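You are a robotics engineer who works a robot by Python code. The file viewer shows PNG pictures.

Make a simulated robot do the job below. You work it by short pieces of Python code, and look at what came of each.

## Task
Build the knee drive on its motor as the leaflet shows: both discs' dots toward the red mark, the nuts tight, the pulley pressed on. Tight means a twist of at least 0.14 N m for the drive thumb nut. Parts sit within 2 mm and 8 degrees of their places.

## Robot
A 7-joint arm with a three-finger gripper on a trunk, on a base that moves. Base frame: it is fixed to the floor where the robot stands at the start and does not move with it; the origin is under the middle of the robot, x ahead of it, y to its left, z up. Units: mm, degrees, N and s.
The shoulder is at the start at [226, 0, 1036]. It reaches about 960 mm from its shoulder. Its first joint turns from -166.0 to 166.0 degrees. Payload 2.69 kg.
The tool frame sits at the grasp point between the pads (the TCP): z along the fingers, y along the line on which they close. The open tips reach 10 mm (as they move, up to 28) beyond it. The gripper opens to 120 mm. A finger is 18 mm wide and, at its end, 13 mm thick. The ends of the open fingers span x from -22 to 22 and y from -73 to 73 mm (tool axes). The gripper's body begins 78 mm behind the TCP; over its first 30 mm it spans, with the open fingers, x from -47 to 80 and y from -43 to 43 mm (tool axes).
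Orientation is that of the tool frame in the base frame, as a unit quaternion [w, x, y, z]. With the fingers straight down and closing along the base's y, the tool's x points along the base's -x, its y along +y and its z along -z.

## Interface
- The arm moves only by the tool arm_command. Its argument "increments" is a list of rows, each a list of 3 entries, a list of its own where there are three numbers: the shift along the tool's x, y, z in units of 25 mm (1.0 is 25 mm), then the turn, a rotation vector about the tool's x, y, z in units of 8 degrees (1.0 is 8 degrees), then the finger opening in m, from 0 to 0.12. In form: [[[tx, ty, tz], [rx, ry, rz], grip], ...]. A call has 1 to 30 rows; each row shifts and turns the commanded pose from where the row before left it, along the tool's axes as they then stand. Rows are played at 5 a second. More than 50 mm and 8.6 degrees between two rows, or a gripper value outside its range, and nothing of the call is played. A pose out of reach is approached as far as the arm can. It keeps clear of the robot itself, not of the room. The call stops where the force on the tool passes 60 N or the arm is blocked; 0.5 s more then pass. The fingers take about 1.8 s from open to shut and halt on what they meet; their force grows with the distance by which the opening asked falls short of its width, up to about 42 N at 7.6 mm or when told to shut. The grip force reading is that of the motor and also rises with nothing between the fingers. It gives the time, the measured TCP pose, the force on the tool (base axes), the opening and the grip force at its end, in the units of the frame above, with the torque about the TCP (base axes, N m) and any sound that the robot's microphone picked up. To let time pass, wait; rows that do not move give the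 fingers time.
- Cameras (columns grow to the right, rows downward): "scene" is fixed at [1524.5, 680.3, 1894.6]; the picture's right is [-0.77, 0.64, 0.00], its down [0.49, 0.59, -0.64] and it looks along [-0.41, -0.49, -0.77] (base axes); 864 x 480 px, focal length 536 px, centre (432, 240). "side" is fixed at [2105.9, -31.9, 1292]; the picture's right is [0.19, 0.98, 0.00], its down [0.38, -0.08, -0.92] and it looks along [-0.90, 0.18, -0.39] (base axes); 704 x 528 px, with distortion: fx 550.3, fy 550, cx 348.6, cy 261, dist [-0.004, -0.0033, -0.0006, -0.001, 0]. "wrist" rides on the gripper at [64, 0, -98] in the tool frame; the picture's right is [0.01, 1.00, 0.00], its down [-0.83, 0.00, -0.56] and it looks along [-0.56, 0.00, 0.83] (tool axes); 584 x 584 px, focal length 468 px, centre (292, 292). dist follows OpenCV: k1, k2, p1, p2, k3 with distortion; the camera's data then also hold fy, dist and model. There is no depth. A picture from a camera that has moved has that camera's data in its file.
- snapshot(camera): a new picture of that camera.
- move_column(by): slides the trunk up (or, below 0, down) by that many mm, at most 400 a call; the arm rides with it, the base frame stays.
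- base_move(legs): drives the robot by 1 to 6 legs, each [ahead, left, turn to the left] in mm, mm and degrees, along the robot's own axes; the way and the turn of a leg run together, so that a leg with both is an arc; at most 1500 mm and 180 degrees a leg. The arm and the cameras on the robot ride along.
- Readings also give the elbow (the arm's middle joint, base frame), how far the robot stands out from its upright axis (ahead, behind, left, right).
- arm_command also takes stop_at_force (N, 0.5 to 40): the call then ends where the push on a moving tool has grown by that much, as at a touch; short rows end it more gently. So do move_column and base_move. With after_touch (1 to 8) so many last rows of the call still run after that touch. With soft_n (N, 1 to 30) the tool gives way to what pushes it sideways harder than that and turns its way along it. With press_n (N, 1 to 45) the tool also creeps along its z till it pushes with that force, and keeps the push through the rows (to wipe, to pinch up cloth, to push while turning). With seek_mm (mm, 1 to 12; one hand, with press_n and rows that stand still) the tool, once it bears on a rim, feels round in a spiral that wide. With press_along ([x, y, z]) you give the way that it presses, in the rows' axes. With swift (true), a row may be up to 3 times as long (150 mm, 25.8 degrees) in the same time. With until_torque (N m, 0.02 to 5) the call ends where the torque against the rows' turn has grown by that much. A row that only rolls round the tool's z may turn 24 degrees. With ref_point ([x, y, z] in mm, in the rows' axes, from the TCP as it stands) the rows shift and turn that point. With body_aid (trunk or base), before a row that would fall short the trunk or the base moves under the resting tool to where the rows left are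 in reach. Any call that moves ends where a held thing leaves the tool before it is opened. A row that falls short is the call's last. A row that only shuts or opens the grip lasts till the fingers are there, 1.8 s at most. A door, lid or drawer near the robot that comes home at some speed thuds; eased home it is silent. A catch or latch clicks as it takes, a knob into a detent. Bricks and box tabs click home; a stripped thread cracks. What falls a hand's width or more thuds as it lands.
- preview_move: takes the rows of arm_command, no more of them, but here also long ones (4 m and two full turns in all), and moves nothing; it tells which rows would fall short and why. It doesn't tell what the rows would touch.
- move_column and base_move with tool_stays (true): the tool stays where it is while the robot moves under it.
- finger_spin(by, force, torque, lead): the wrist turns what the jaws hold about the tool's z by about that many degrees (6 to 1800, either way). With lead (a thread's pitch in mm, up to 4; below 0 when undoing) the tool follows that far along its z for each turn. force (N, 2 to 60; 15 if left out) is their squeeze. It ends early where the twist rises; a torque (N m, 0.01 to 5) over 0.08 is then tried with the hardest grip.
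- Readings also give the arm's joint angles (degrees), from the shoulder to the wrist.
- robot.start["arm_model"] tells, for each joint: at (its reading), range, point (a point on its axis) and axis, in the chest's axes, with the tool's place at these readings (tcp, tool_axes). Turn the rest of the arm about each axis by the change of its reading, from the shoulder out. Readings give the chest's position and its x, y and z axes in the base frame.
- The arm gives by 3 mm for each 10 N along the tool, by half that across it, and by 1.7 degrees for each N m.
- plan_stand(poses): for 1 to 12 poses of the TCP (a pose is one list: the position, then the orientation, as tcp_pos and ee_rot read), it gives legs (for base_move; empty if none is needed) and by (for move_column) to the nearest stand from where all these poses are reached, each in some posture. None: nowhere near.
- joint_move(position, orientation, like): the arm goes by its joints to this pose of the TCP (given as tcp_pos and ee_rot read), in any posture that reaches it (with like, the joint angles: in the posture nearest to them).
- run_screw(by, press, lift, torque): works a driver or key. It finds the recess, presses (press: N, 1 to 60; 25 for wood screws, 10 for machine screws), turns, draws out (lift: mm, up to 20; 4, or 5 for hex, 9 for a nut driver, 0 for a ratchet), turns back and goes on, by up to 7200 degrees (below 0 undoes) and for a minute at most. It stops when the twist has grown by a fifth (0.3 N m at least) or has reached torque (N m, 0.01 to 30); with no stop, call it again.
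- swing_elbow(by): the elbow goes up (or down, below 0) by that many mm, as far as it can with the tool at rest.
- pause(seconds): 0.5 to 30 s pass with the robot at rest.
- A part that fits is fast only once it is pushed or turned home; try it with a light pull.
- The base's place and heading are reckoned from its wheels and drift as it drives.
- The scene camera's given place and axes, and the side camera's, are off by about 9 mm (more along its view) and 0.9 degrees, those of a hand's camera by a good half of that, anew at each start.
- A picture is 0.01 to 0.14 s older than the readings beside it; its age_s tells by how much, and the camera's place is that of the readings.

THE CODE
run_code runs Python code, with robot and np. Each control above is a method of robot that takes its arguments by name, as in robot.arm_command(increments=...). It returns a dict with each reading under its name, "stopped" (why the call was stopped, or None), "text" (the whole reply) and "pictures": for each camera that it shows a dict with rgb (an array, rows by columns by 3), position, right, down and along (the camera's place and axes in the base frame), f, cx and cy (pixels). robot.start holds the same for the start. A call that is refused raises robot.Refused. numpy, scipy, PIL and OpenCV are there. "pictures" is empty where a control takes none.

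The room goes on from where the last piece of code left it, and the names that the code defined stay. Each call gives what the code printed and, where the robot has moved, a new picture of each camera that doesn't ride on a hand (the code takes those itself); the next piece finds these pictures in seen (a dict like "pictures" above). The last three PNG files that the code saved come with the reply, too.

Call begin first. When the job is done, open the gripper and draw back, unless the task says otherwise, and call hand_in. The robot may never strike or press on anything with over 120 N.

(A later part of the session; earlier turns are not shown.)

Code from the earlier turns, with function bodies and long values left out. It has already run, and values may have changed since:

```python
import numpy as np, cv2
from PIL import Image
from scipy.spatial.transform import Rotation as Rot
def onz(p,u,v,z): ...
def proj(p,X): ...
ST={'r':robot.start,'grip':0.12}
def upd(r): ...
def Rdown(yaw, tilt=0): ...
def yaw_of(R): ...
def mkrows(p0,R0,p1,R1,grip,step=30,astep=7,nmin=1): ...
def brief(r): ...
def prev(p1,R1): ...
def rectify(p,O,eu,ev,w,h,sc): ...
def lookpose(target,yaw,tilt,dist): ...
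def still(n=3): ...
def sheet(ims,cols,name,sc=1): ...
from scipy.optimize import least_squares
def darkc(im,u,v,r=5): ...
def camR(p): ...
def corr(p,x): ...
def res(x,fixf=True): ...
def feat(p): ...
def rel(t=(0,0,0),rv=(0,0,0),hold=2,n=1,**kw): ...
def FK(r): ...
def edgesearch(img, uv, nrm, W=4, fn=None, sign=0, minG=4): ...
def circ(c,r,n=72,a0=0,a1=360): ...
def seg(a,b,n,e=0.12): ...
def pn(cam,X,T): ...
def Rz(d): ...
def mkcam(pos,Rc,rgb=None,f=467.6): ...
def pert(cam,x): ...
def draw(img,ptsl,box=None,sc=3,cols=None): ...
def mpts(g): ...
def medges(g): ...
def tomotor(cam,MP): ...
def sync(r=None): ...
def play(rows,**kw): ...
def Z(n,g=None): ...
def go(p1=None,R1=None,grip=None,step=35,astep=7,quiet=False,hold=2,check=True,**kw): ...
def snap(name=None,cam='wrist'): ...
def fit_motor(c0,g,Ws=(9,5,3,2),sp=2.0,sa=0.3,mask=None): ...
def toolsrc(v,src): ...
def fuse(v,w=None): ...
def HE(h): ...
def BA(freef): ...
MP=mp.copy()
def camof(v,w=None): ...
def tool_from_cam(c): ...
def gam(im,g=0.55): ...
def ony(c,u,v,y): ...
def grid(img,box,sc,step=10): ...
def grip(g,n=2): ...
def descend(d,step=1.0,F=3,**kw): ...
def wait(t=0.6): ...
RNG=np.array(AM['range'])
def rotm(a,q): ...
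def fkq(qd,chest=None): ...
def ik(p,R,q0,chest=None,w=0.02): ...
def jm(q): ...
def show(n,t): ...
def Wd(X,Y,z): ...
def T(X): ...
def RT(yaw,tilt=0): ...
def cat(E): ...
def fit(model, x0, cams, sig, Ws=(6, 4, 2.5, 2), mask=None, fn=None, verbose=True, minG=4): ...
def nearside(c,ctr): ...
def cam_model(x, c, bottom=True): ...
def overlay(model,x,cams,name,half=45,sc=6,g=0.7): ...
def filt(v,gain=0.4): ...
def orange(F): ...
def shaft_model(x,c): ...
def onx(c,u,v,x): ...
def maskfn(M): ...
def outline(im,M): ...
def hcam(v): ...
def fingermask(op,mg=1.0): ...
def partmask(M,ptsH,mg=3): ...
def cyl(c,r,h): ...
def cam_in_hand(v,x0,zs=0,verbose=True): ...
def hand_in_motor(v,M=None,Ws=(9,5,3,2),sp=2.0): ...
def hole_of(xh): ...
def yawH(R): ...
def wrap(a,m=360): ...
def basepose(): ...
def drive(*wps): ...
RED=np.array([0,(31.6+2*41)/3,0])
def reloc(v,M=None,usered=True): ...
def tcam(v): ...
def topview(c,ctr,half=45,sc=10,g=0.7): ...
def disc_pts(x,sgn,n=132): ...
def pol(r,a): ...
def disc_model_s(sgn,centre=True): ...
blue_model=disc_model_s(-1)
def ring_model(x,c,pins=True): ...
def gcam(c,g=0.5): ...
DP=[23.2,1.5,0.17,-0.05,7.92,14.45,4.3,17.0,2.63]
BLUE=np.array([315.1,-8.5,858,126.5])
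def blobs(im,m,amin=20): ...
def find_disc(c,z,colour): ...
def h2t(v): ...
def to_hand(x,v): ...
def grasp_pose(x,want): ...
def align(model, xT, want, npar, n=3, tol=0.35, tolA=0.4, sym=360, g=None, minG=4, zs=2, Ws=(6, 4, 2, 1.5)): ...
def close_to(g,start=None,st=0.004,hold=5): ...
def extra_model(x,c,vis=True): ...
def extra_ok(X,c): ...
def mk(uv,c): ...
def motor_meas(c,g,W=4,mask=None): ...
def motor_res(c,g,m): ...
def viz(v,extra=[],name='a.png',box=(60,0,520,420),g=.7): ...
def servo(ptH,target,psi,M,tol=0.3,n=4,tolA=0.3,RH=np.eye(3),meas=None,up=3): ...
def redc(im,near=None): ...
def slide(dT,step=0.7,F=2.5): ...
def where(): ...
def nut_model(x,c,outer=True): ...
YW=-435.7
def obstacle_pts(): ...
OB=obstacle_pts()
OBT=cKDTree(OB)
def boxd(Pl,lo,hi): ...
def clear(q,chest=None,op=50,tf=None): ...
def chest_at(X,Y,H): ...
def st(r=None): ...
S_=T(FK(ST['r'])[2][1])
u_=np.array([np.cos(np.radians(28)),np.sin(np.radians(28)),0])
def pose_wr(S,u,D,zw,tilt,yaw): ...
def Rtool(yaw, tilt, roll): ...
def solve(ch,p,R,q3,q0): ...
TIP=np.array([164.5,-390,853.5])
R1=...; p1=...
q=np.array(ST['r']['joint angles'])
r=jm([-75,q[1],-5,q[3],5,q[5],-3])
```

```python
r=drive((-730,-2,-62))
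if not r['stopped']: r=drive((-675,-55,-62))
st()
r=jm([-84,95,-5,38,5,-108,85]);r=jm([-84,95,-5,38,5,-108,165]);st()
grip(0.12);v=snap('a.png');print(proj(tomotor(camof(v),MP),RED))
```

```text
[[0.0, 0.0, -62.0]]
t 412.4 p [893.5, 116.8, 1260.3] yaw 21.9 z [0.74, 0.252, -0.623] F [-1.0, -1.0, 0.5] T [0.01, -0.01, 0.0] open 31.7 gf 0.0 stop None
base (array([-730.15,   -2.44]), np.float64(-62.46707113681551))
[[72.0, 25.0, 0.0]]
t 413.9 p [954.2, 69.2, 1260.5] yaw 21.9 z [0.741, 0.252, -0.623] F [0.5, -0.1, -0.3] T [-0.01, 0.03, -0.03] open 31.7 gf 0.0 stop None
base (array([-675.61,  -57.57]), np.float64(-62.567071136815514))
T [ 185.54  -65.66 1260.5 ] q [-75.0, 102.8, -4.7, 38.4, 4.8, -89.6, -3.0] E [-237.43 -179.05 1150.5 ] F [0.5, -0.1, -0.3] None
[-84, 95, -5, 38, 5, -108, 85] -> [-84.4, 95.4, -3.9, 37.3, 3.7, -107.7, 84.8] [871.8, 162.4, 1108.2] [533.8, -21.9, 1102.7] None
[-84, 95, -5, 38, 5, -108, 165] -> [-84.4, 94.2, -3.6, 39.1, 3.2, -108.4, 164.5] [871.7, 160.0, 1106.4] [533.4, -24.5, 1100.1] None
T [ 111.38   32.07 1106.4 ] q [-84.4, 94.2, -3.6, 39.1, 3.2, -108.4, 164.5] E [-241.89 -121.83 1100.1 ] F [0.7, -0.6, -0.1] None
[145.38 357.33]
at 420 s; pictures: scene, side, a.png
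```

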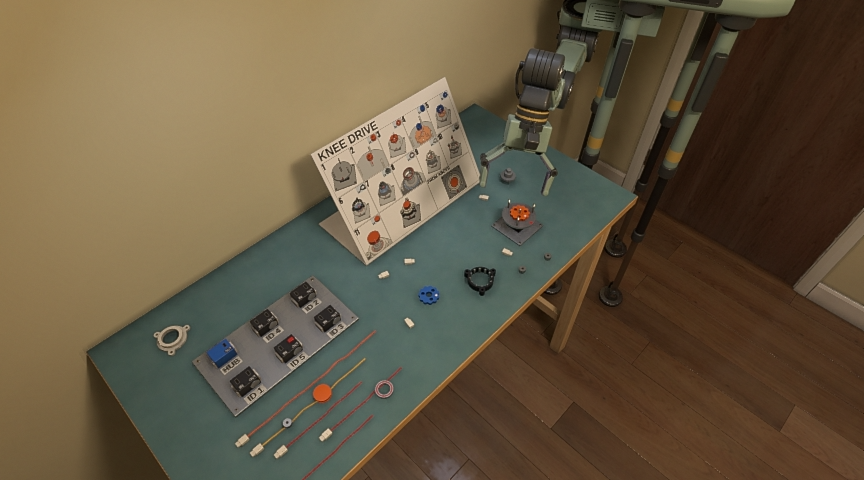

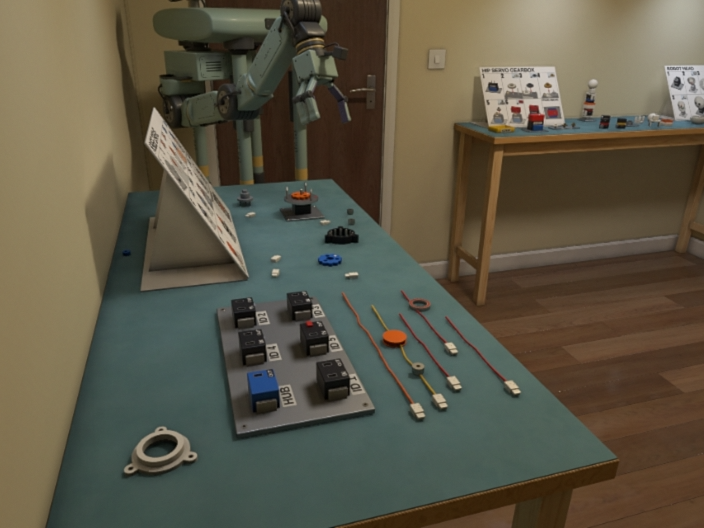

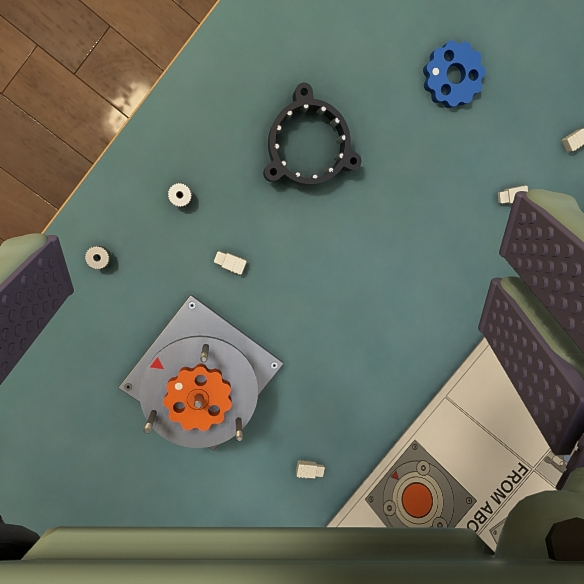

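```python
def chk(v):
    c=tcam(v);x0=find_disc(c,858,'b');x=fit(blue_model,x0+DP,[c],[3,3,0,6]+[0]*9,Ws=(4,2,1.5),verbose=False);print('blue disc',x[:4],'was',BLUE)
reloc(v,fingermask(120,2));print(basepose());chk(v)
c=tcam(v);print(onz(c,218,0,850),onz(c,44,232,850),onz(c,485,338,852),onz(c,328,525,852))
r=drive((-643,-90,-62))
v=snap();reloc(v,fingermask(120,2));print(basepose());chk(v);st()
print(T(FK(ST['r'])[2][1]))
```

```text
MP [764.5  108.84 894.18   4.29] z seen 893.76 (168, 176, 'BCD') [ 0.01 -0.01  0.41 -0.02 -0.03 -0.02]
(array([-674.7 ,  -57.52]), np.float64(-61.790632576938954))
blue disc [314.67  -7.9  858.   126.43] was [315.1  -8.5 858.  126.5]
[234.92 163.91 850.  ] [ 19.17 162.71 850.  ] [ 172.54 -179.18  852.  ] [ -47.99 -177.23  852.  ]
[[44.0, 13.0, 0.0]]
t 421.4 p [906.4, 130.3, 1106.8] yaw -137.2 z [0.375, 0.183, -0.909] F [-0.2, -1.1, 0.0] T [-0.01, 0.0, 0.02] open 119.9 gf 0.1 stop None
base (array([-642.19,  -85.34]), np.float64(-61.890632576938955))
MP [765.36 109.03 894.18   4.23] z seen 893.45 (168, 182, 'BCD') [ 0.    0.    0.73 -0.03 -0.01 -0.01]
(array([-642.96,  -86.14]), np.float64(-61.83012018970986))
blue disc [314.53  -7.88 858.   126.41] was [315.1  -8.5 858.  126.5]
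T [ 142.23   10.81 1106.8 ] q [-84.4, 94.2, -3.5, 39.1, 3.2, -108.4, 164.5] E [-209.67 -146.96 1096.8 ] F [-0.2, -1.1, 0.0] None
[-536.82 -285.46 1037.67]
at 421 s; pictures: scene, side
```

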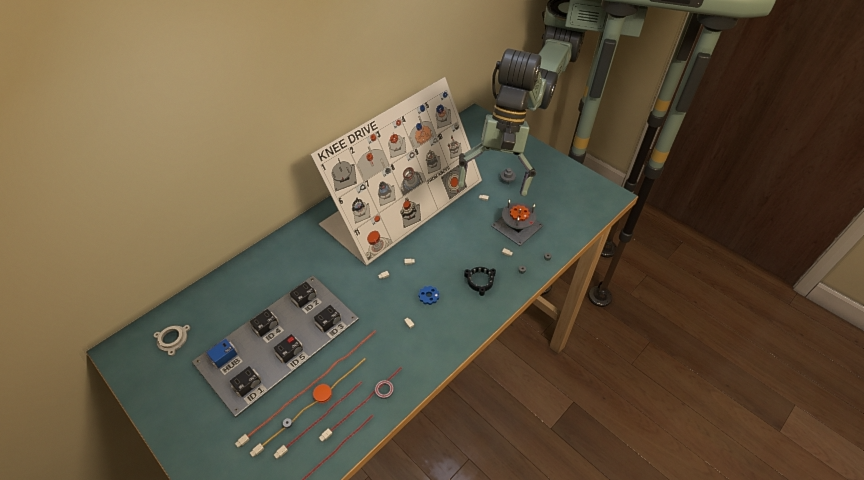

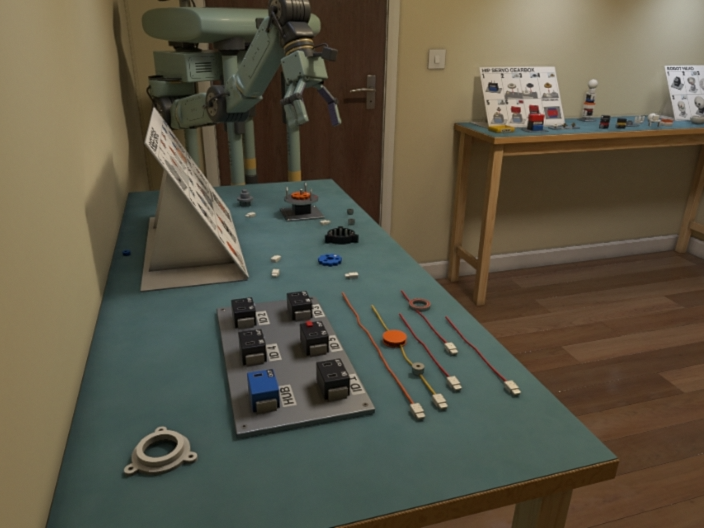

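```python
S_=T(FK(ST['r'])[2][1])
def gap_pose(zw,tilt,Yw=-383,D=707,roll=0):
    Wr=np.array([S_[0]+np.sqrt(D*D-(zw-S_[2])**2-(Yw-S_[1])**2),Yw,zw]);R=Rtool(0,tilt,roll)
    return Wd(*(Wr+R[:,2]*235.4)),Rz(MP[3])@R
chw=(np.array(ST['r']['chest position']),np.array(ST['r']['chest axes']).T)
q=np.array([-52,103,-5,38,5,-90,-5.]);QS=[]
PATH=[(1420,40),(1370,32),(1320,25),(1270,19),(1220,13),(1180,9),(1150,6),(1130,3.5),(1117,2)]
for zw,tl in PATH:
    p1,R1=gap_pose(zw,tl);q,e=solve(chw,p1,R1,-5,q);QS.append(q);print(zw,T(p1).round(0),q.round(0),round(e,1),clear(q,op=20))
grip(0.02)
r=jm([-84,103,-5,36,5,-100,80]);r=jm([-84,106,-5,35,5,-100,-5])
q=QS[0].copy();q[0]-=12;r=jm(q);print(clear(r['joint angles'],op=20))
```

```text
1420 [ 201. -383. 1240.] [ -51.  105.   -5.   36.   12. -101.   -4.] 0.0 {'upper': (98, 32, 194), 'elbow': (81, 15, 243), 'fore': (92, 16, 267), 'wrist': (271, 11, 999), 'hand': (94, 10, 354)}
1370 [ 204. -383. 1170.] [ -51.  100.   -5.   36.   11. -104.   -5.] 0.0 {'upper': (81, 34, 180), 'elbow': (64, 17, 215), 'fore': (60, 16, 239), 'wrist': (221, 11, 999), 'hand': (35, 10, 285)}
1320 [ 203. -383. 1107.] [ -52.   96.   -5.   36.    9. -106.   -5.] 0.0 {'upper': (73, 35, 163), 'elbow': (56, 18, 187), 'fore': (29, 16, 211), 'wrist': (171, 11, 999), 'hand': (24, 10, 222)}
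1270 [ 200. -383. 1047.] [ -52.   91.   -5.   36.    8. -108.   -5.] 0.0 {'upper': (70, 36, 150), 'elbow': (53, 19, 160), 'fore': (0, 16, 184), 'wrist': (121, 11, 999), 'hand': (11, 10, 164)}
1220 [ 192. -383.  991.] [ -52.   87.   -5.   36.    7. -110.   -6.] 0.0 {'upper': (72, 37, 138), 'elbow': (55, 20, 133), 'fore': (-16, 17, 157), 'wrist': (71, 11, 999), 'hand': (11, 10, 108)}
1180 [ 186. -383.  947.] [ -52.   84.   -5.   36.    7. -110.   -6.] 0.0 {'upper': (75, 38, 128), 'elbow': (58, 21, 112), 'fore': (-10, 17, 136), 'wrist': (34, 11, 999), 'hand': (21, 10, 66)}
1150 [ 179. -383.  916.] [ -52.   81.   -5.   36.    6. -111.   -6.] 0.0 {'upper': (78, 38, 114), 'elbow': (61, 21, 97), 'fore': (-2, 17, 121), 'wrist': (14, 11, 999), 'hand': (21, 10, 36)}
1130 [ 172. -383.  895.] [ -52.   80.   -5.   36.    6. -112.   -6.] 0.0 {'upper': (81, 39, 103), 'elbow': (64, 22, 86), 'fore': (4, 17, 110), 'wrist': (12, 11, 999), 'hand': (27, 10, 16)}
1117 [ 167. -383.  882.] [ -52.   79.   -5.   36.    6. -112.   -6.] 0.0 {'upper': (83, 39, 97), 'elbow': (66, 22, 80), 'fore': (8, 17, 104), 'wrist': (12, 11, 999), 'hand': (34, 10, 3)}
[-84, 103, -5, 36, 5, -100, 80] -> [-83.3, 103.6, -6.9, 34.8, 7.3, -99.3, 80.4] [918.4, 137.9, 1218.6] [556.2, -65.8, 1156.2] None
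[-84, 106, -5, 35, 5, -100, -5] -> [-83.3, 106.3, -6.5, 34.8, 7.0, -99.8, -4.4] [907.3, 132.2, 1251.8] [551.3, -67.7, 1172.9] None
[-63.0, 105.0, -5.0, 36.0, 12.0, -101.0, -4.0] -> [-62.8, 105.8, -4.1, 34.3, 11.3, -100.2, -5.0] [986.4, -103.6, 1242.0] [584.0, -184.2, 1169.5] None
{'upper': (103, 90, 195), 'elbow': (86, 87, 246), 'fore': (98, 111, 270), 'wrist': (268, 132, 999), 'hand': (116, 142, 355)}
at 429 s; pictures: scene, side
```

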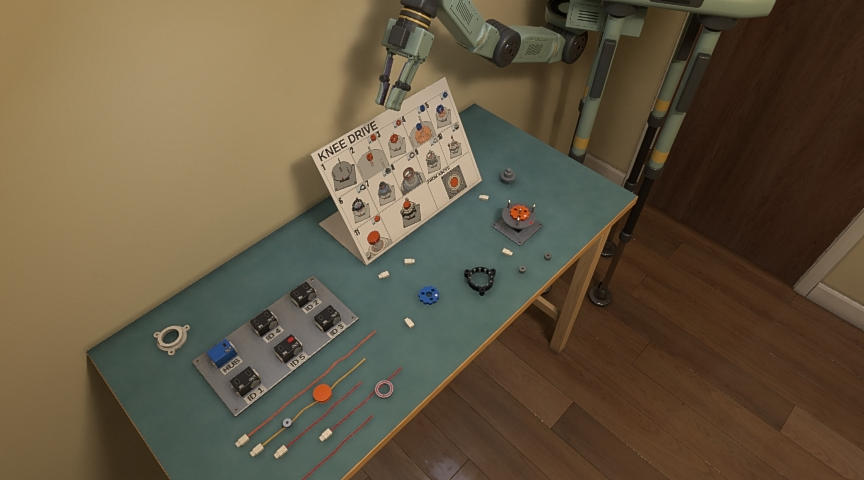

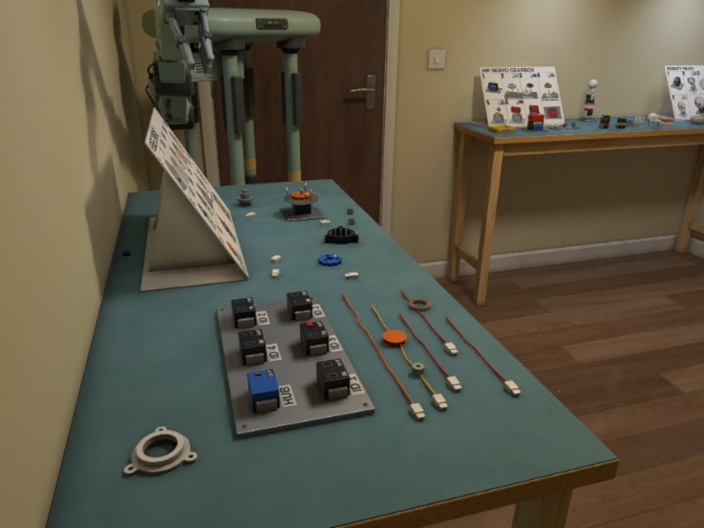

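```python
def clear2(q,op=20):
    o=clear(q,op=op);p,R,pts=fkq(q);R=Rz(MP[3]).T@R;pts=T(pts);S,E,Wr=pts[1],pts[3],pts[5]
    fa=(Wr-E)/np.linalg.norm(Wr-E);ax=np.cross(fa,R[:,2]);ax/=np.linalg.norm(ax);up=np.cross(ax,fa)
    L=np.linalg.norm(Wr-E);Pl=(OB-E)@np.stack([fa,ax,up],1)
    ea=np.cross(E-S,Wr-E);ea/=np.linalg.norm(ea)
    t=np.linspace(0,.85,40)[:,None];axd=OBT.query(E+t*(Wr-E))[0].min()
    return dict(forebox=round(boxd(Pl,(0,-31,-40),(L-40,31,40))),foreaxis=round(axd),elbow_wall=round(E[1]-YW-53*abs(ea[1])-47*np.sqrt(1-ea[1]**2)),Ey=round(E[1]),Ez=round(E[2]),wrist=o['wrist'][:2],hand=o['hand'])
for q3 in (-8,-12):
    q=np.array([-52,103,-5,38,5,-90,-5.]);print('q3',q3)
    PATH=[(1420,48,680),(1370,42,675),(1320,36,672),(1270,30,672),(1240,26,675),(1210,22,680),(1180,17,688),(1150,11,697),(1130,6,703),(1117,2.5,707)]
    for zw,tl,D in PATH:
        p1,R1=gap_pose(zw,tl,-387,D);q,e=solve(chw,p1,R1,q3,q);print(zw,T(p1).round(0),q.round(0),round(e,1),clear2(q))
```

```text
q3 -8
1420 [ 191. -387. 1262.] [ -47.   99.   -8.   51.   17. -101.   -1.] 0.0 {'forebox': 78, 'foreaxis': 125, 'elbow_wall': 3, 'Ey': -368, 'Ez': 1127, 'wrist': (269, 9), 'hand': (116, 6, 376)}
1370 [ 199. -387. 1195.] [ -48.   93.   -8.   53.   16. -104.   -2.] 0.0 {'forebox': 46, 'foreaxis': 95, 'elbow_wall': 4, 'Ey': -367, 'Ez': 1091, 'wrist': (219, 9), 'hand': (54, 6, 308)}
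1320 [ 203. -387. 1130.] [ -48.   88.   -8.   55.   15. -106.   -2.] 0.0 {'forebox': 17, 'foreaxis': 67, 'elbow_wall': 7, 'Ey': -365, 'Ez': 1057, 'wrist': (169, 9), 'hand': (30, 6, 243)}
1270 [ 203. -387. 1066.] [ -49.   83.   -8.   55.   14. -107.   -3.] 0.0 {'forebox': 13, 'foreaxis': 47, 'elbow_wall': 10, 'Ey': -363, 'Ez': 1028, 'wrist': (120, 9), 'hand': (15, 6, 180)}
1240 [ 202. -387. 1028.] [ -49.   81.   -8.   53.   13. -108.   -3.] 0.0 {'forebox': 12, 'foreaxis': 43, 'elbow_wall': 12, 'Ey': -361, 'Ez': 1015, 'wrist': (91, 8), 'hand': (15, 6, 142)}
1210 [ 201. -387.  992.] [ -49.   79.   -8.   51.   12. -108.   -3.] 0.0 {'forebox': 11, 'foreaxis': 44, 'elbow_wall': 15, 'Ey': -358, 'Ez': 1004, 'wrist': (62, 8), 'hand': (15, 6, 106)}
1180 [ 197. -387.  955.] [ -50.   79.   -8.   47.   11. -108.   -4.] 0.0 {'forebox': 8, 'foreaxis': 46, 'elbow_wall': 19, 'Ey': -355, 'Ez': 999, 'wrist': (34, 8), 'hand': (23, 6, 70)}
1150 [ 188. -387.  919.] [ -50.   78.   -8.   42.   10. -109.   -5.] 0.0 {'forebox': 9, 'foreaxis': 49, 'elbow_wall': 22, 'Ey': -351, 'Ez': 998, 'wrist': (18, 8), 'hand': (25, 6, 36)}
1130 [ 177. -387.  896.] [ -51.   79.   -8.   38.    9. -111.   -5.] 0.0 {'forebox': 10, 'foreaxis': 52, 'elbow_wall': 25, 'Ey': -349, 'Ez': 999, 'wrist': (16, 7), 'hand': (30, 6, 14)}
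1117 [ 169. -387.  882.] [ -51.   79.   -8.   36.    9. -112.   -6.] 0.0 {'forebox': 12, 'foreaxis': 54, 'elbow_wall': 26, 'Ey': -348, 'Ez': 1001, 'wrist': (16, 7), 'hand': (38, 6, 2)}
q3 -12
1420 [ 191. -387. 1262.] [ -45.   99.  -12.   51.   22. -101.    1.] 0.0 {'forebox': 83, 'foreaxis': 131, 'elbow_wall': -9, 'Ey': -378, 'Ez': 1129, 'wrist': (268, 10), 'hand': (116, 6, 376)}
1370 [ 199. -387. 1195.] [ -46.   94.  -12.   53.   21. -103.    0.] 0.0 {'forebox': 50, 'foreaxis': 100, 'elbow_wall': -8, 'Ey': -377, 'Ez': 1093, 'wrist': (218, 10), 'hand': (54, 6, 308)}
1320 [ 203. -387. 1130.] [ -46.   88.  -12.   55.   19. -105.    0.] 0.0 {'forebox': 23, 'foreaxis': 73, 'elbow_wall': -5, 'Ey': -375, 'Ez': 1059, 'wrist': (169, 10), 'hand': (30, 6, 243)}
1270 [ 203. -387. 1066.] [ -47.   84.  -12.   55.   18. -107.   -1.] 0.0 {'forebox': 18, 'foreaxis': 53, 'elbow_wall': -2, 'Ey': -372, 'Ez': 1030, 'wrist': (119, 10), 'hand': (15, 6, 180)}
1240 [ 202. -387. 1028.] [ -47.   81.  -12.   53.   17. -107.   -1.] 0.0 {'forebox': 17, 'foreaxis': 48, 'elbow_wall': 1, 'Ey': -370, 'Ez': 1016, 'wrist': (90, 9), 'hand': (15, 6, 142)}
1210 [ 201. -387.  992.] [ -48.   80.  -12.   51.   16. -108.   -2.] 0.0 {'forebox': 15, 'foreaxis': 48, 'elbow_wall': 5, 'Ey': -366, 'Ez': 1006, 'wrist': (61, 9), 'hand': (15, 6, 106)}
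1180 [ 197. -387.  955.] [ -48.   79.  -12.   47.   15. -108.   -2.] 0.0 {'forebox': 13, 'foreaxis': 49, 'elbow_wall': 9, 'Ey': -362, 'Ez': 1001, 'wrist': (34, 9), 'hand': (23, 6, 70)}
1150 [ 188. -387.  919.] [ -49.   79.  -12.   42.   14. -109.   -3.] 0.0 {'forebox': 12, 'foreaxis': 50, 'elbow_wall': 14, 'Ey': -358, 'Ez': 999, 'wrist': (18, 8), 'hand': (25, 6, 36)}
1130 [ 177. -387.  896.] [ -50.   79.  -12.   38.   14. -110.   -4.] 0.0 {'forebox': 13, 'foreaxis': 53, 'elbow_wall': 17, 'Ey': -355, 'Ez': 1000, 'wrist': (17, 8), 'hand': (30, 6, 14)}
1117 [ 169. -387.  882.] [ -50.   79.  -12.   36.   13. -111.   -4.] 0.0 {'forebox': 14, 'foreaxis': 55, 'elbow_wall': 20, 'Ey': -353, 'Ez': 1002, 'wrist': (16, 8), 'hand': (38, 6, 2)}
at 429 s; pictures: none, as the robot has not moved
```

```python
p1,R1=gap_pose(1420,42,-345,700);q,e=solve(chw,p1,R1,-8,np.array([-52,103,-5,38,5,-90,-5.]));r=jm(q)
sync();v=snap();filt(v,1);print(clear2(r['joint angles']))
def gstep(zw,tl,Yw,D,n=1,roll=0,step=4):
    p1,R1=gap_pose(zw,tl,Yw,D,roll);r=go(p1,R1,quiet=True,step=step,astep=1.5,stop_at_force=4)
    v=snap();d=fuse(v)[0]-p1;print(zw,'q',r['joint angles'],'err',d,'F',r['force'],r['stopped'],'\n    ',clear2(r['joint angles']))
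    if r['stopped'] or np.linalg.norm(d)>3.5: raise RuntimeError('check')
    filt(v,0.3);return v
v=gstep(1370,27,-372,700)
Image.fromarray(gam(v['rgb'],.7)).save('a.png');c=tcam(v)
K=np.array([[364,-326,1115],[364,-367,852],[283,-357,852],[165,-405,858],[930,-432,850],[300,-432,850],[200,-326,1115]])
Image.fromarray(draw(gam(v['rgb'],.7),[proj(c,K)],(130,0,480,420),3,[(255,0,0)])).save('a.png');print(proj(c,K))
```

```text
[-53.0, 103.0, -8.0, 40.0, 13.0, -101.0, -0.0] -> [-53.2, 102.6, -6.8, 41.2, 12.0, -101.2, -0.6] [993.3, -218.1, 1244.7] [592.1, -239.2, 1152.5] None
{'forebox': 85, 'foreaxis': 125, 'elbow_wall': 41, 'Ey': -333, 'Ez': 1151, 'wrist': (267, 52), 'hand': (93, 48, 359)}
1370 q [-50.9, 98.4, -7.2, 40.1, 12.6, -111.2, -2.9] err [-0.75 -1.41  0.4 ] F [-0.6, 0.3, 0.2] None 
     {'forebox': 56, 'foreaxis': 100, 'elbow_wall': 25, 'Ey': -348, 'Ez': 1125, 'wrist': (219, 21), 'hand': (22, 19, 275)}
[[ 357.83  368.35]
 [ 294.83  101.39]
 [ 308.59   13.65]
 [ 230.47 -194.36]
 [ 259.29  343.07]
 [ 216.19   32.83]
 [ 417.01  201.91]]
at 436 s; pictures: scene, side, a.png
```

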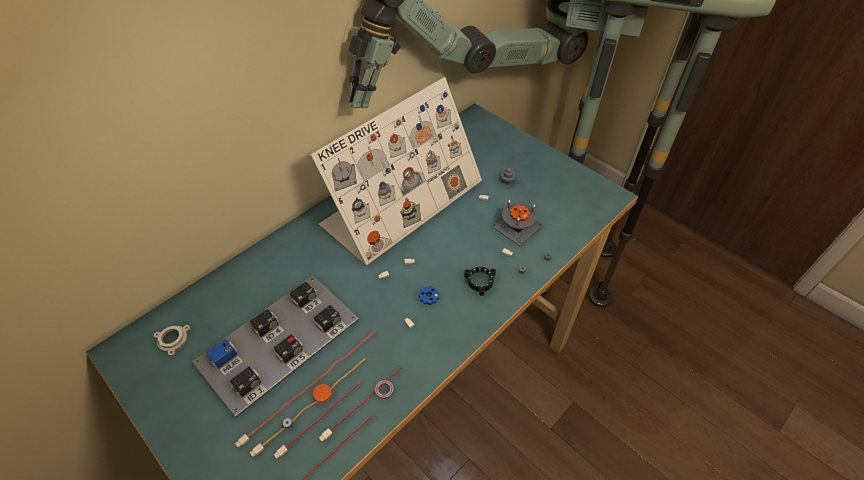

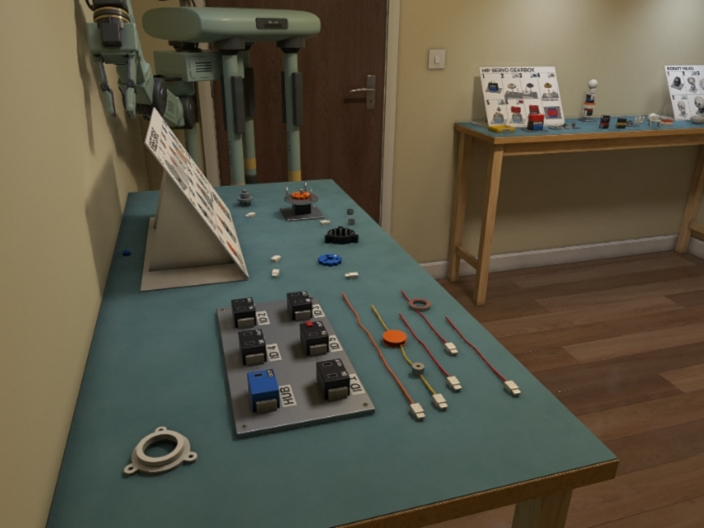

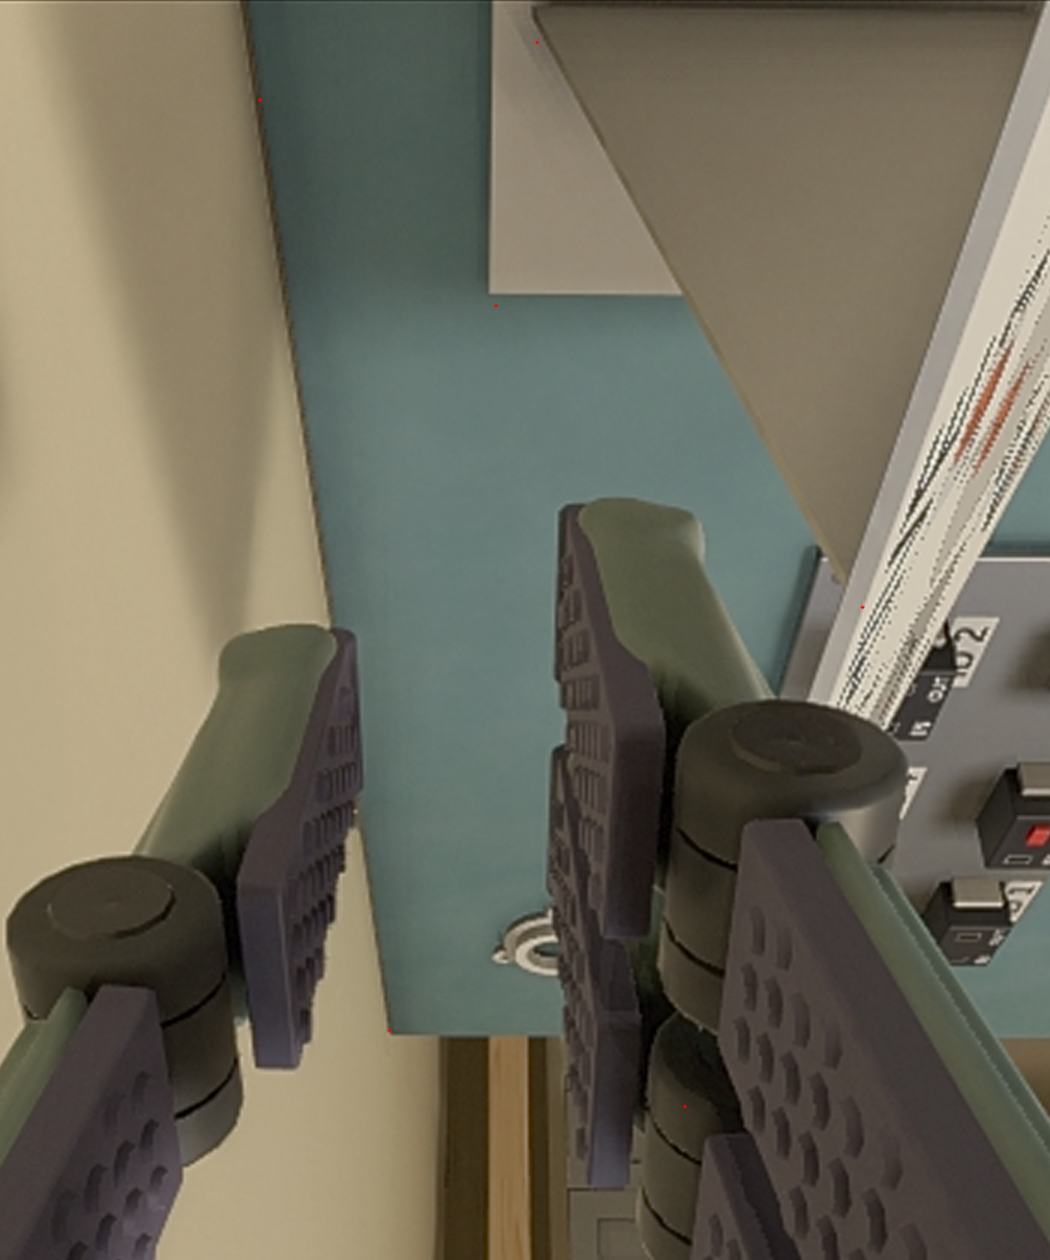

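```python
v=gstep(1365,32,-385,692)
v=gstep(1320,31,-386,682)
v=gstep(1290,30,-386,675)
v=gstep(1270,29,-386,672)
sd=snap(cam='side');sc_=snap(cam='scene')
Image.fromarray(np.hstack([draw(gam(sd['rgb']),[],(60,0,240,200),4),draw(gam(sc_['rgb']),[],(340,0,560,200),4)])).save('a.png')
```

```text
1365 q [-49.7, 96.1, -6.5, 44.4, 12.9, -108.3, -3.4] err [-0.29 -1.03  0.49] F [0.3, 0.7, 0.2] None 
     {'forebox': 49, 'foreaxis': 96, 'elbow_wall': 16, 'Ey': -357, 'Ez': 1111, 'wrist': (216, 9), 'hand': (35, 7, 280)}
1320 q [-49.3, 89.3, -6.7, 50.4, 12.8, -108.1, -3.1] err [-0.1  -1.72 -0.46] F [-0.1, 0.4, 0.0] None 
     {'forebox': 16, 'foreaxis': 67, 'elbow_wall': 12, 'Ey': -360, 'Ez': 1069, 'wrist': (170, 7), 'hand': (29, 5, 232)}
1290 q [-49.3, 85.6, -7.1, 52.9, 12.6, -108.2, -2.9] err [-0.32 -0.53  0.44] F [-0.5, 0.2, -0.3] None 
     {'forebox': 11, 'foreaxis': 52, 'elbow_wall': 13, 'Ey': -360, 'Ez': 1045, 'wrist': (140, 9), 'hand': (27, 6, 200)}
1270 q [-49.2, 83.0, -7.3, 54.7, 12.5, -107.9, -2.8] err [ 0.34 -0.23 -0.03] F [0.0, -0.4, 0.2] None 
     {'forebox': 11, 'foreaxis': 46, 'elbow_wall': 12, 'Ey': -361, 'Ez': 1029, 'wrist': (120, 9), 'hand': (15, 6, 179)}
at 445 s; pictures: scene, side, a.png
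```

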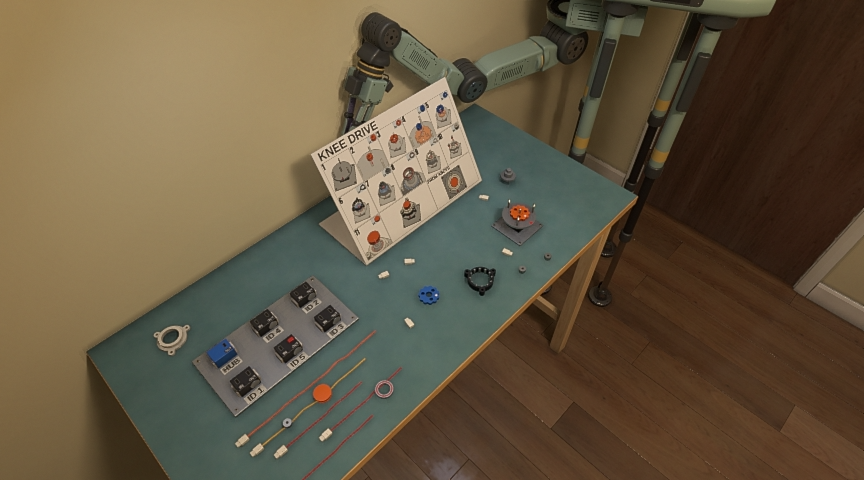

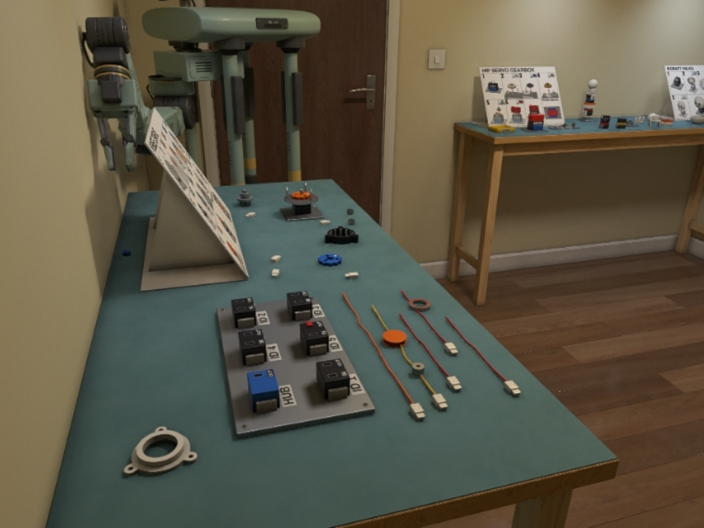

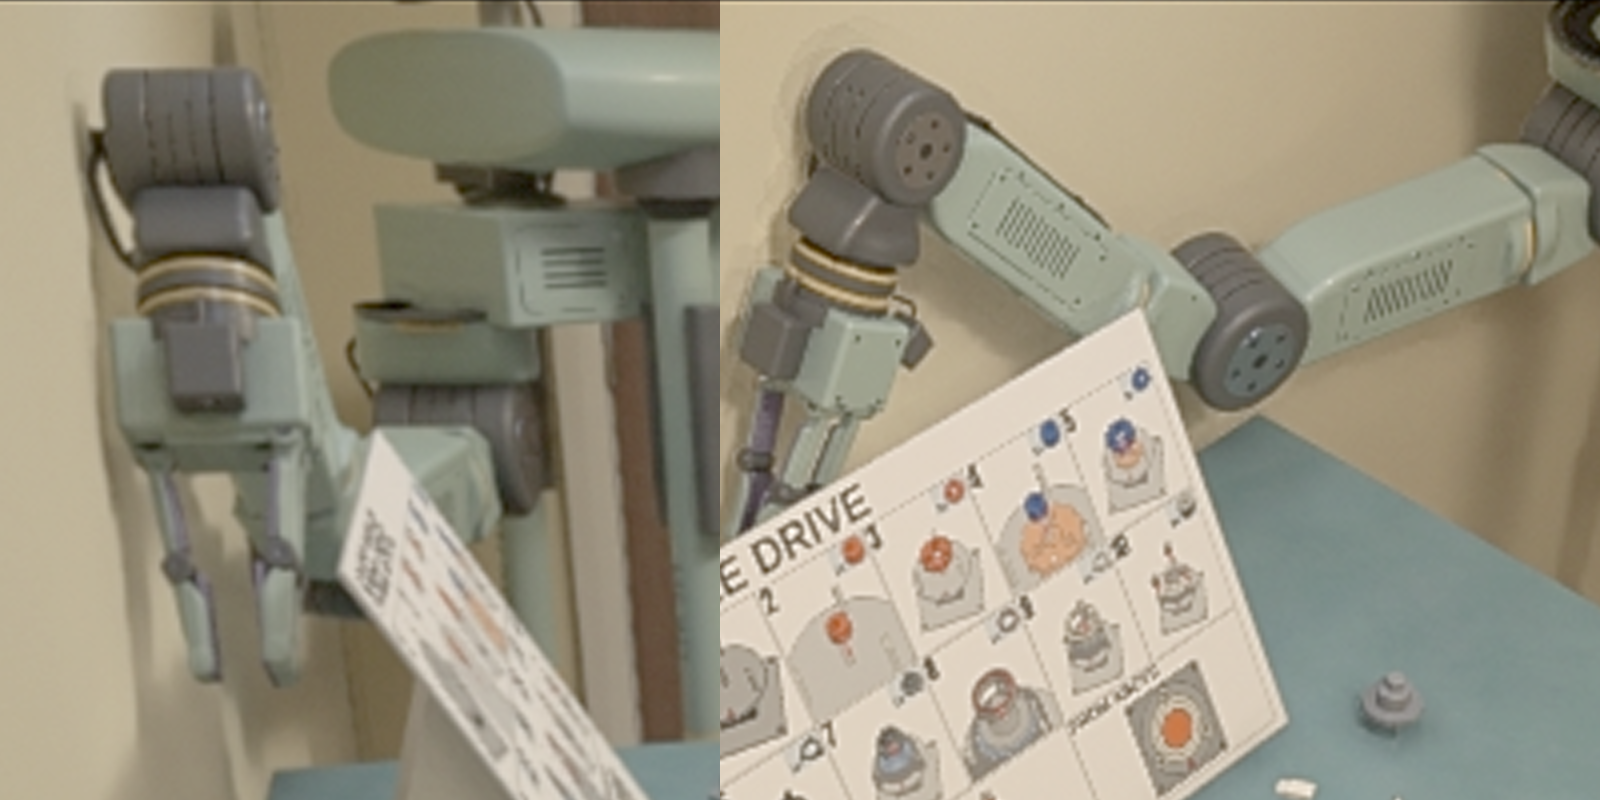

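```python
for zw,tl,D in [(1255,27,673),(1240,25,675),(1225,23,677),(1210,21,680),(1195,18.5,684),(1180,15.5,689),(1165,12,694),(1150,8,700),(1138,4.5,704)]:
    v=gstep(zw,tl,-386.5,D,step=3)
Image.fromarray(gam(v['rgb'],.6)).save('a.png')
```

```text
1255 q [-49.2, 81.9, -7.6, 54.0, 12.5, -108.4, -3.0] err [ 0.68 -0.1  -0.34] F [-0.1, 0.1, 0.2] None 
     {'forebox': 12, 'foreaxis': 43, 'elbow_wall': 12, 'Ey': -361, 'Ez': 1022, 'wrist': (105, 9), 'hand': (14, 6, 159)}
1240 q [-49.2, 81.1, -7.9, 53.1, 12.4, -108.7, -3.1] err [-0.09 -0.6   0.67] F [-0.2, 0.8, 0.0] None 
     {'forebox': 12, 'foreaxis': 43, 'elbow_wall': 13, 'Ey': -360, 'Ez': 1017, 'wrist': (92, 9), 'hand': (15, 6, 142)}
1225 q [-49.3, 80.4, -8.1, 51.7, 12.3, -108.8, -3.2] err [-0.16 -0.61 -0.28] F [-0.2, 0.6, -0.6] None 
     {'forebox': 11, 'foreaxis': 43, 'elbow_wall': 13, 'Ey': -360, 'Ez': 1012, 'wrist': (77, 8), 'hand': (15, 6, 123)}
1210 q [-49.3, 79.1, -8.4, 51.4, 12.2, -108.7, -3.3] err [-0.18 -0.12 -0.45] F [-0.6, -1.1, -0.4] None 
     {'forebox': 11, 'foreaxis': 45, 'elbow_wall': 14, 'Ey': -359, 'Ez': 1004, 'wrist': (61, 8), 'hand': (15, 6, 105)}
1195 q [-49.5, 79.2, -8.7, 48.5, 12.1, -108.8, -3.6] err [ 0.09 -0.2   0.66] F [-0.7, -0.2, 0.3] None 
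     {'forebox': 10, 'foreaxis': 45, 'elbow_wall': 15, 'Ey': -358, 'Ez': 1005, 'wrist': (48, 8), 'hand': (16, 6, 87)}
1180 q [-49.6, 79.0, -9.1, 46.1, 12.0, -109.2, -3.8] err [ 0.39 -1.3  -0.45] F [0.2, -0.3, -1.5] None 
     {'forebox': 10, 'foreaxis': 47, 'elbow_wall': 16, 'Ey': -357, 'Ez': 1004, 'wrist': (35, 7), 'hand': (25, 5, 69)}
1165 q [-49.8, 78.6, -9.4, 44.4, 11.9, -110.1, -3.8] err [-0.23  0.77  0.13] F [-0.1, 0.2, 0.2] None 
     {'forebox': 9, 'foreaxis': 47, 'elbow_wall': 18, 'Ey': -356, 'Ez': 1001, 'wrist': (23, 8), 'hand': (24, 6, 52)}
1150 q [-50.1, 79.4, -9.8, 40.0, 11.8, -110.8, -4.3] err [-0.04  0.38 -0.19] F [0.2, -0.4, 0.2] None 
     {'forebox': 9, 'foreaxis': 49, 'elbow_wall': 19, 'Ey': -354, 'Ez': 1006, 'wrist': (18, 8), 'hand': (25, 6, 35)}
1138 q [-50.4, 80.3, -10.2, 36.3, 11.6, -111.7, -4.6] err [0.78 0.04 0.8 ] F [0.3, 0.0, 0.7] None 
     {'forebox': 8, 'foreaxis': 49, 'elbow_wall': 21, 'Ey': -352, 'Ez': 1012, 'wrist': (17, 8), 'hand': (26, 6, 24)}
at 463 s; pictures: scene, side, a.png
```

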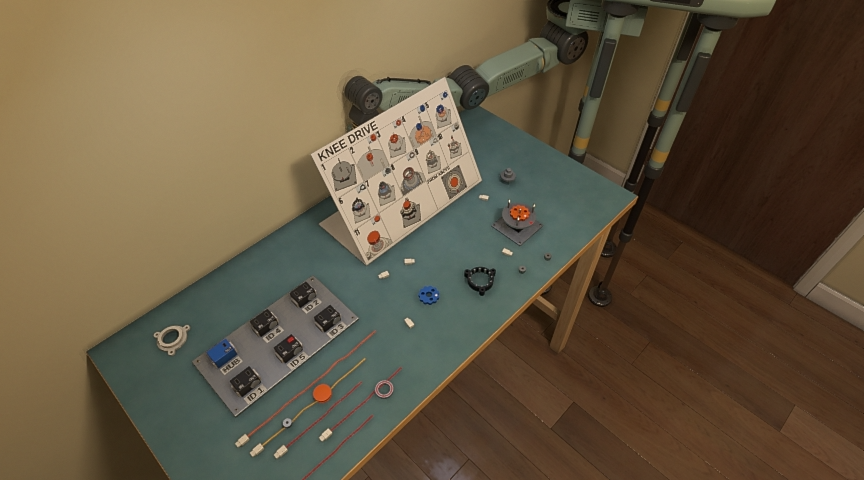

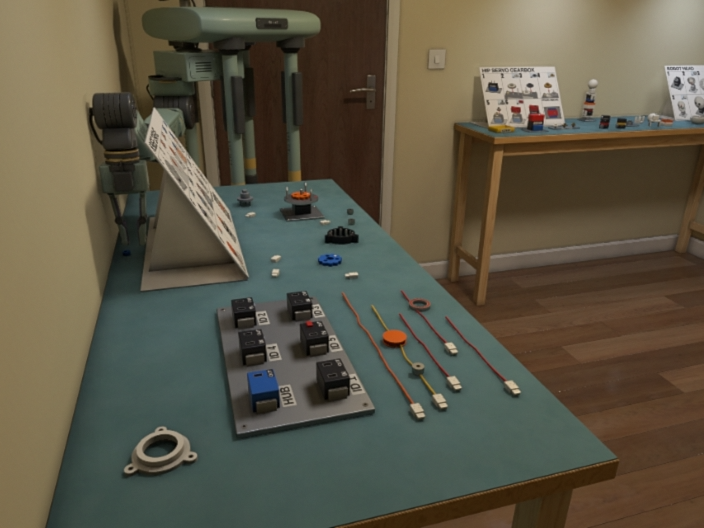

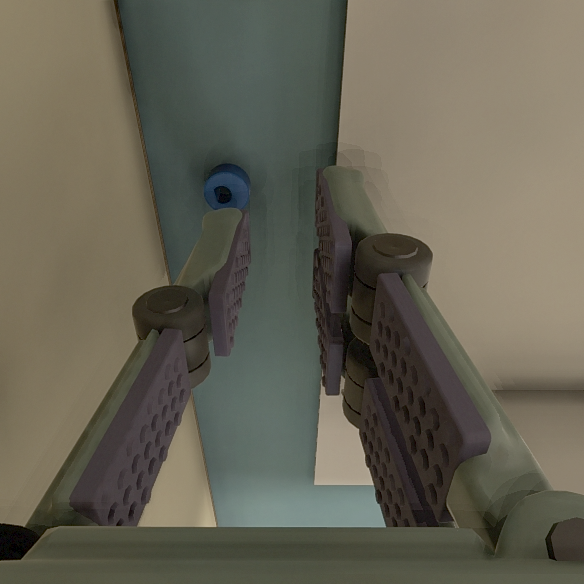

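```python
CAMB=[7.66,7.45,-1.55,3.2,2.25]
c=gcam(tcam(v),0.6);C=onz(c,226,190,858);H=onz(c,223.5,194,858);a0=np.degrees(np.arctan2(*(H-C)[1::-1]));print(C,a0)
xb=fit(cam_model,[C[0],C[1],858,a0]+CAMB,[c],[2,2,0,30,0,0,0,0,0],Ws=(4,3,2),mask=maskfn(fingermask(20)),minG=2.5)
print('edge',onz(c,114,0,850),onz(c,160,240,850),'plate',onz(c,338,140,852),onz(c,315,484,852))
def tip_pose(X,Y,z,tilt,roll):
    R=Rtool(0,tilt,roll);return Wd(*(np.array([X,Y,z])-28*R[:,2])),Rz(MP[3])@R
Yc=xb[1]+14.3
r=go(*tip_pose(xb[0],Yc,866,2.0,1.2),step=1.5,astep=0.6,stop_at_force=3);print(r['joint angles'],clear2(r['joint angles']))
assert not r['stopped']
r=play([[[0,0,0],[0,0,0],g] for g in (0.026,0.032,0.037,0.041,0.044,0.0475)]+Z(3,0.0475));brief(r)
v=snap();filt(v,0.3);Image.fromarray(gam(v['rgb'],.6)).save('a.png');c=gcam(tcam(v),0.6)
xb=fit(cam_model,xb,[c],[2,2,0,30,0,0,0,0,0],Ws=(4,3,2),mask=maskfn(fingermask(47)),minG=2.5)
p,R=h2t(v);print('cam in hand',R.T@(xb[:3]-p),clear2(r['joint angles'],47))
```

```text
[ 167.45 -405.13  858.  ] -33.29346795225047
fit [ 168.69 -405.22  858.    -74.15    7.66    7.45   -1.55    3.2     2.25] inl 61 / 62 of 75 med 0.17 px
edge [ 113.96 -433.02  850.  ] [ 191.91 -433.1   850.  ] plate [ 152.46 -368.01  852.  ] [ 359.35 -368.16  852.  ]
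t 465.1 p [961.0, -267.0, 893.4] yaw 4.3 z [0.041, -0.024, -0.999] F [0.6, 0.5, 0.2] T [-0.02, -0.03, -0.03] open 20.0 gf 0.0 stop None
    ['mean force: [0.07, 0.13, 0.18]', "joints allow a turn about the tool's z of: [190.0, -170.0]"]
[-50.5, 80.4, -11.2, 34.5, 10.8, -111.9, -4.9] {'forebox': 7, 'foreaxis': 49, 'elbow_wall': 22, 'Ey': -350, 'Ez': 1012, 'wrist': (14, 10), 'hand': (31, 5, 14)}
t 467.7 p [961.0, -267.0, 893.4] yaw 4.3 z [0.041, -0.024, -0.999] F [0.0, 0.0, 0.5] T [0.0, -0.03, -0.03] open 47.2 gf 0.1 stop None
    ['mean force: [-0.04, 0.0, 0.05]', "joints allow a turn about the tool's z of: [190.0, -170.0]"]
fit [ 168.79 -404.68  858.    -78.05    7.66    7.45   -1.55    3.2     2.25] inl 72 / 75 of 75 med 0.10 px
cam in hand [  0.16 -14.04 -36.25] {'forebox': 7, 'foreaxis': 49, 'elbow_wall': 22, 'Ey': -350, 'Ez': 1012, 'wrist': (14, 10), 'hand': (31, 3, 14)}
at 468 s; pictures: scene, side, a.png
```

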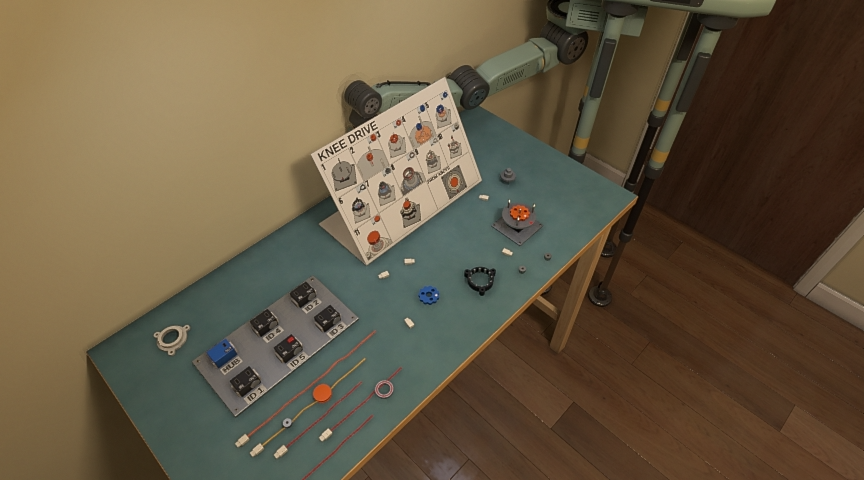

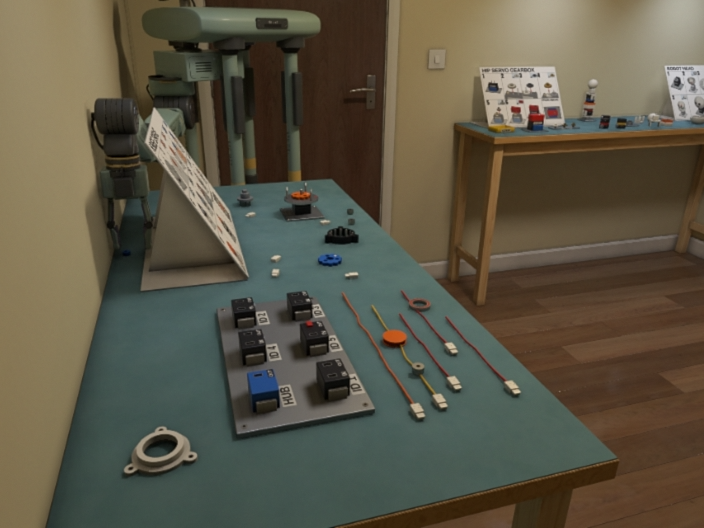

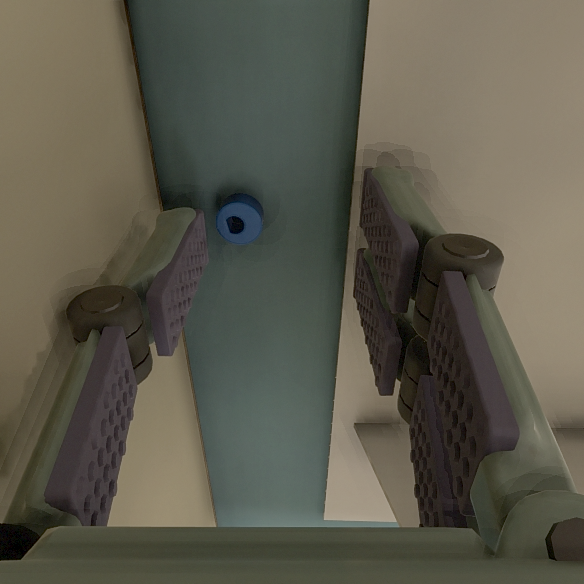

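```python
r=descend(14,0.5,2.2);brief(r);v=snap();p,R=h2t(v);print('tip',p-28*R[:,2],r['joint angles'])
tipz=(p-28*R[:,2])[2]
if tipz<856.5:
    r=play([[[0,0,-0.9/25],[0,0,0],ST['grip']]]+Z(2))
    r=play([[[0,0,0],[0,0,0],float(g)] for g in np.arange(0.044,0.0195,-0.0034)]+Z(3,0.0202));brief(r)
v=snap();Image.fromarray(gam(v['rgb'],.6)).save('a.png');p,R=h2t(v);print('tip',p-28*R[:,2])
```

```text
t 473.4 p [961.8, -268.9, 883.7] yaw 4.1 z [0.037, -0.023, -0.999] F [0.6, -0.1, -0.5] T [0.01, -0.02, 0.01] open 47.2 gf 0.1 stop stopped in row 26: the force on the tool changed by as much as was asked; the commanded pose now lies on the row's line, as far along as the tool got
    ["joints allow a turn about the tool's z of: [190.0, -170.0]", "stopped in row 26: the force on the tool changed by as much as was asked; the commanded pose now lies on the row's line, as far along as the tool got"]
tip [ 168.66 -391.63  855.3 ] [-50.4, 79.5, -11.2, 34.6, 10.7, -111.2, -5.0]
t 476.9 p [961.1, -267.7, 885.5] yaw 4.2 z [0.037, -0.025, -0.999] F [-0.3, -0.2, 0.1] T [-0.06, -0.04, 0.01] open 20.4 gf 0.1 stop None
    ['mean force: [-0.03, -0.09, 0.08]', "joints allow a turn about the tool's z of: [190.0, -170.0]"]
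tip [ 168.71 -390.93  858.06]
at 477 s; pictures: scene, side, a.png
```

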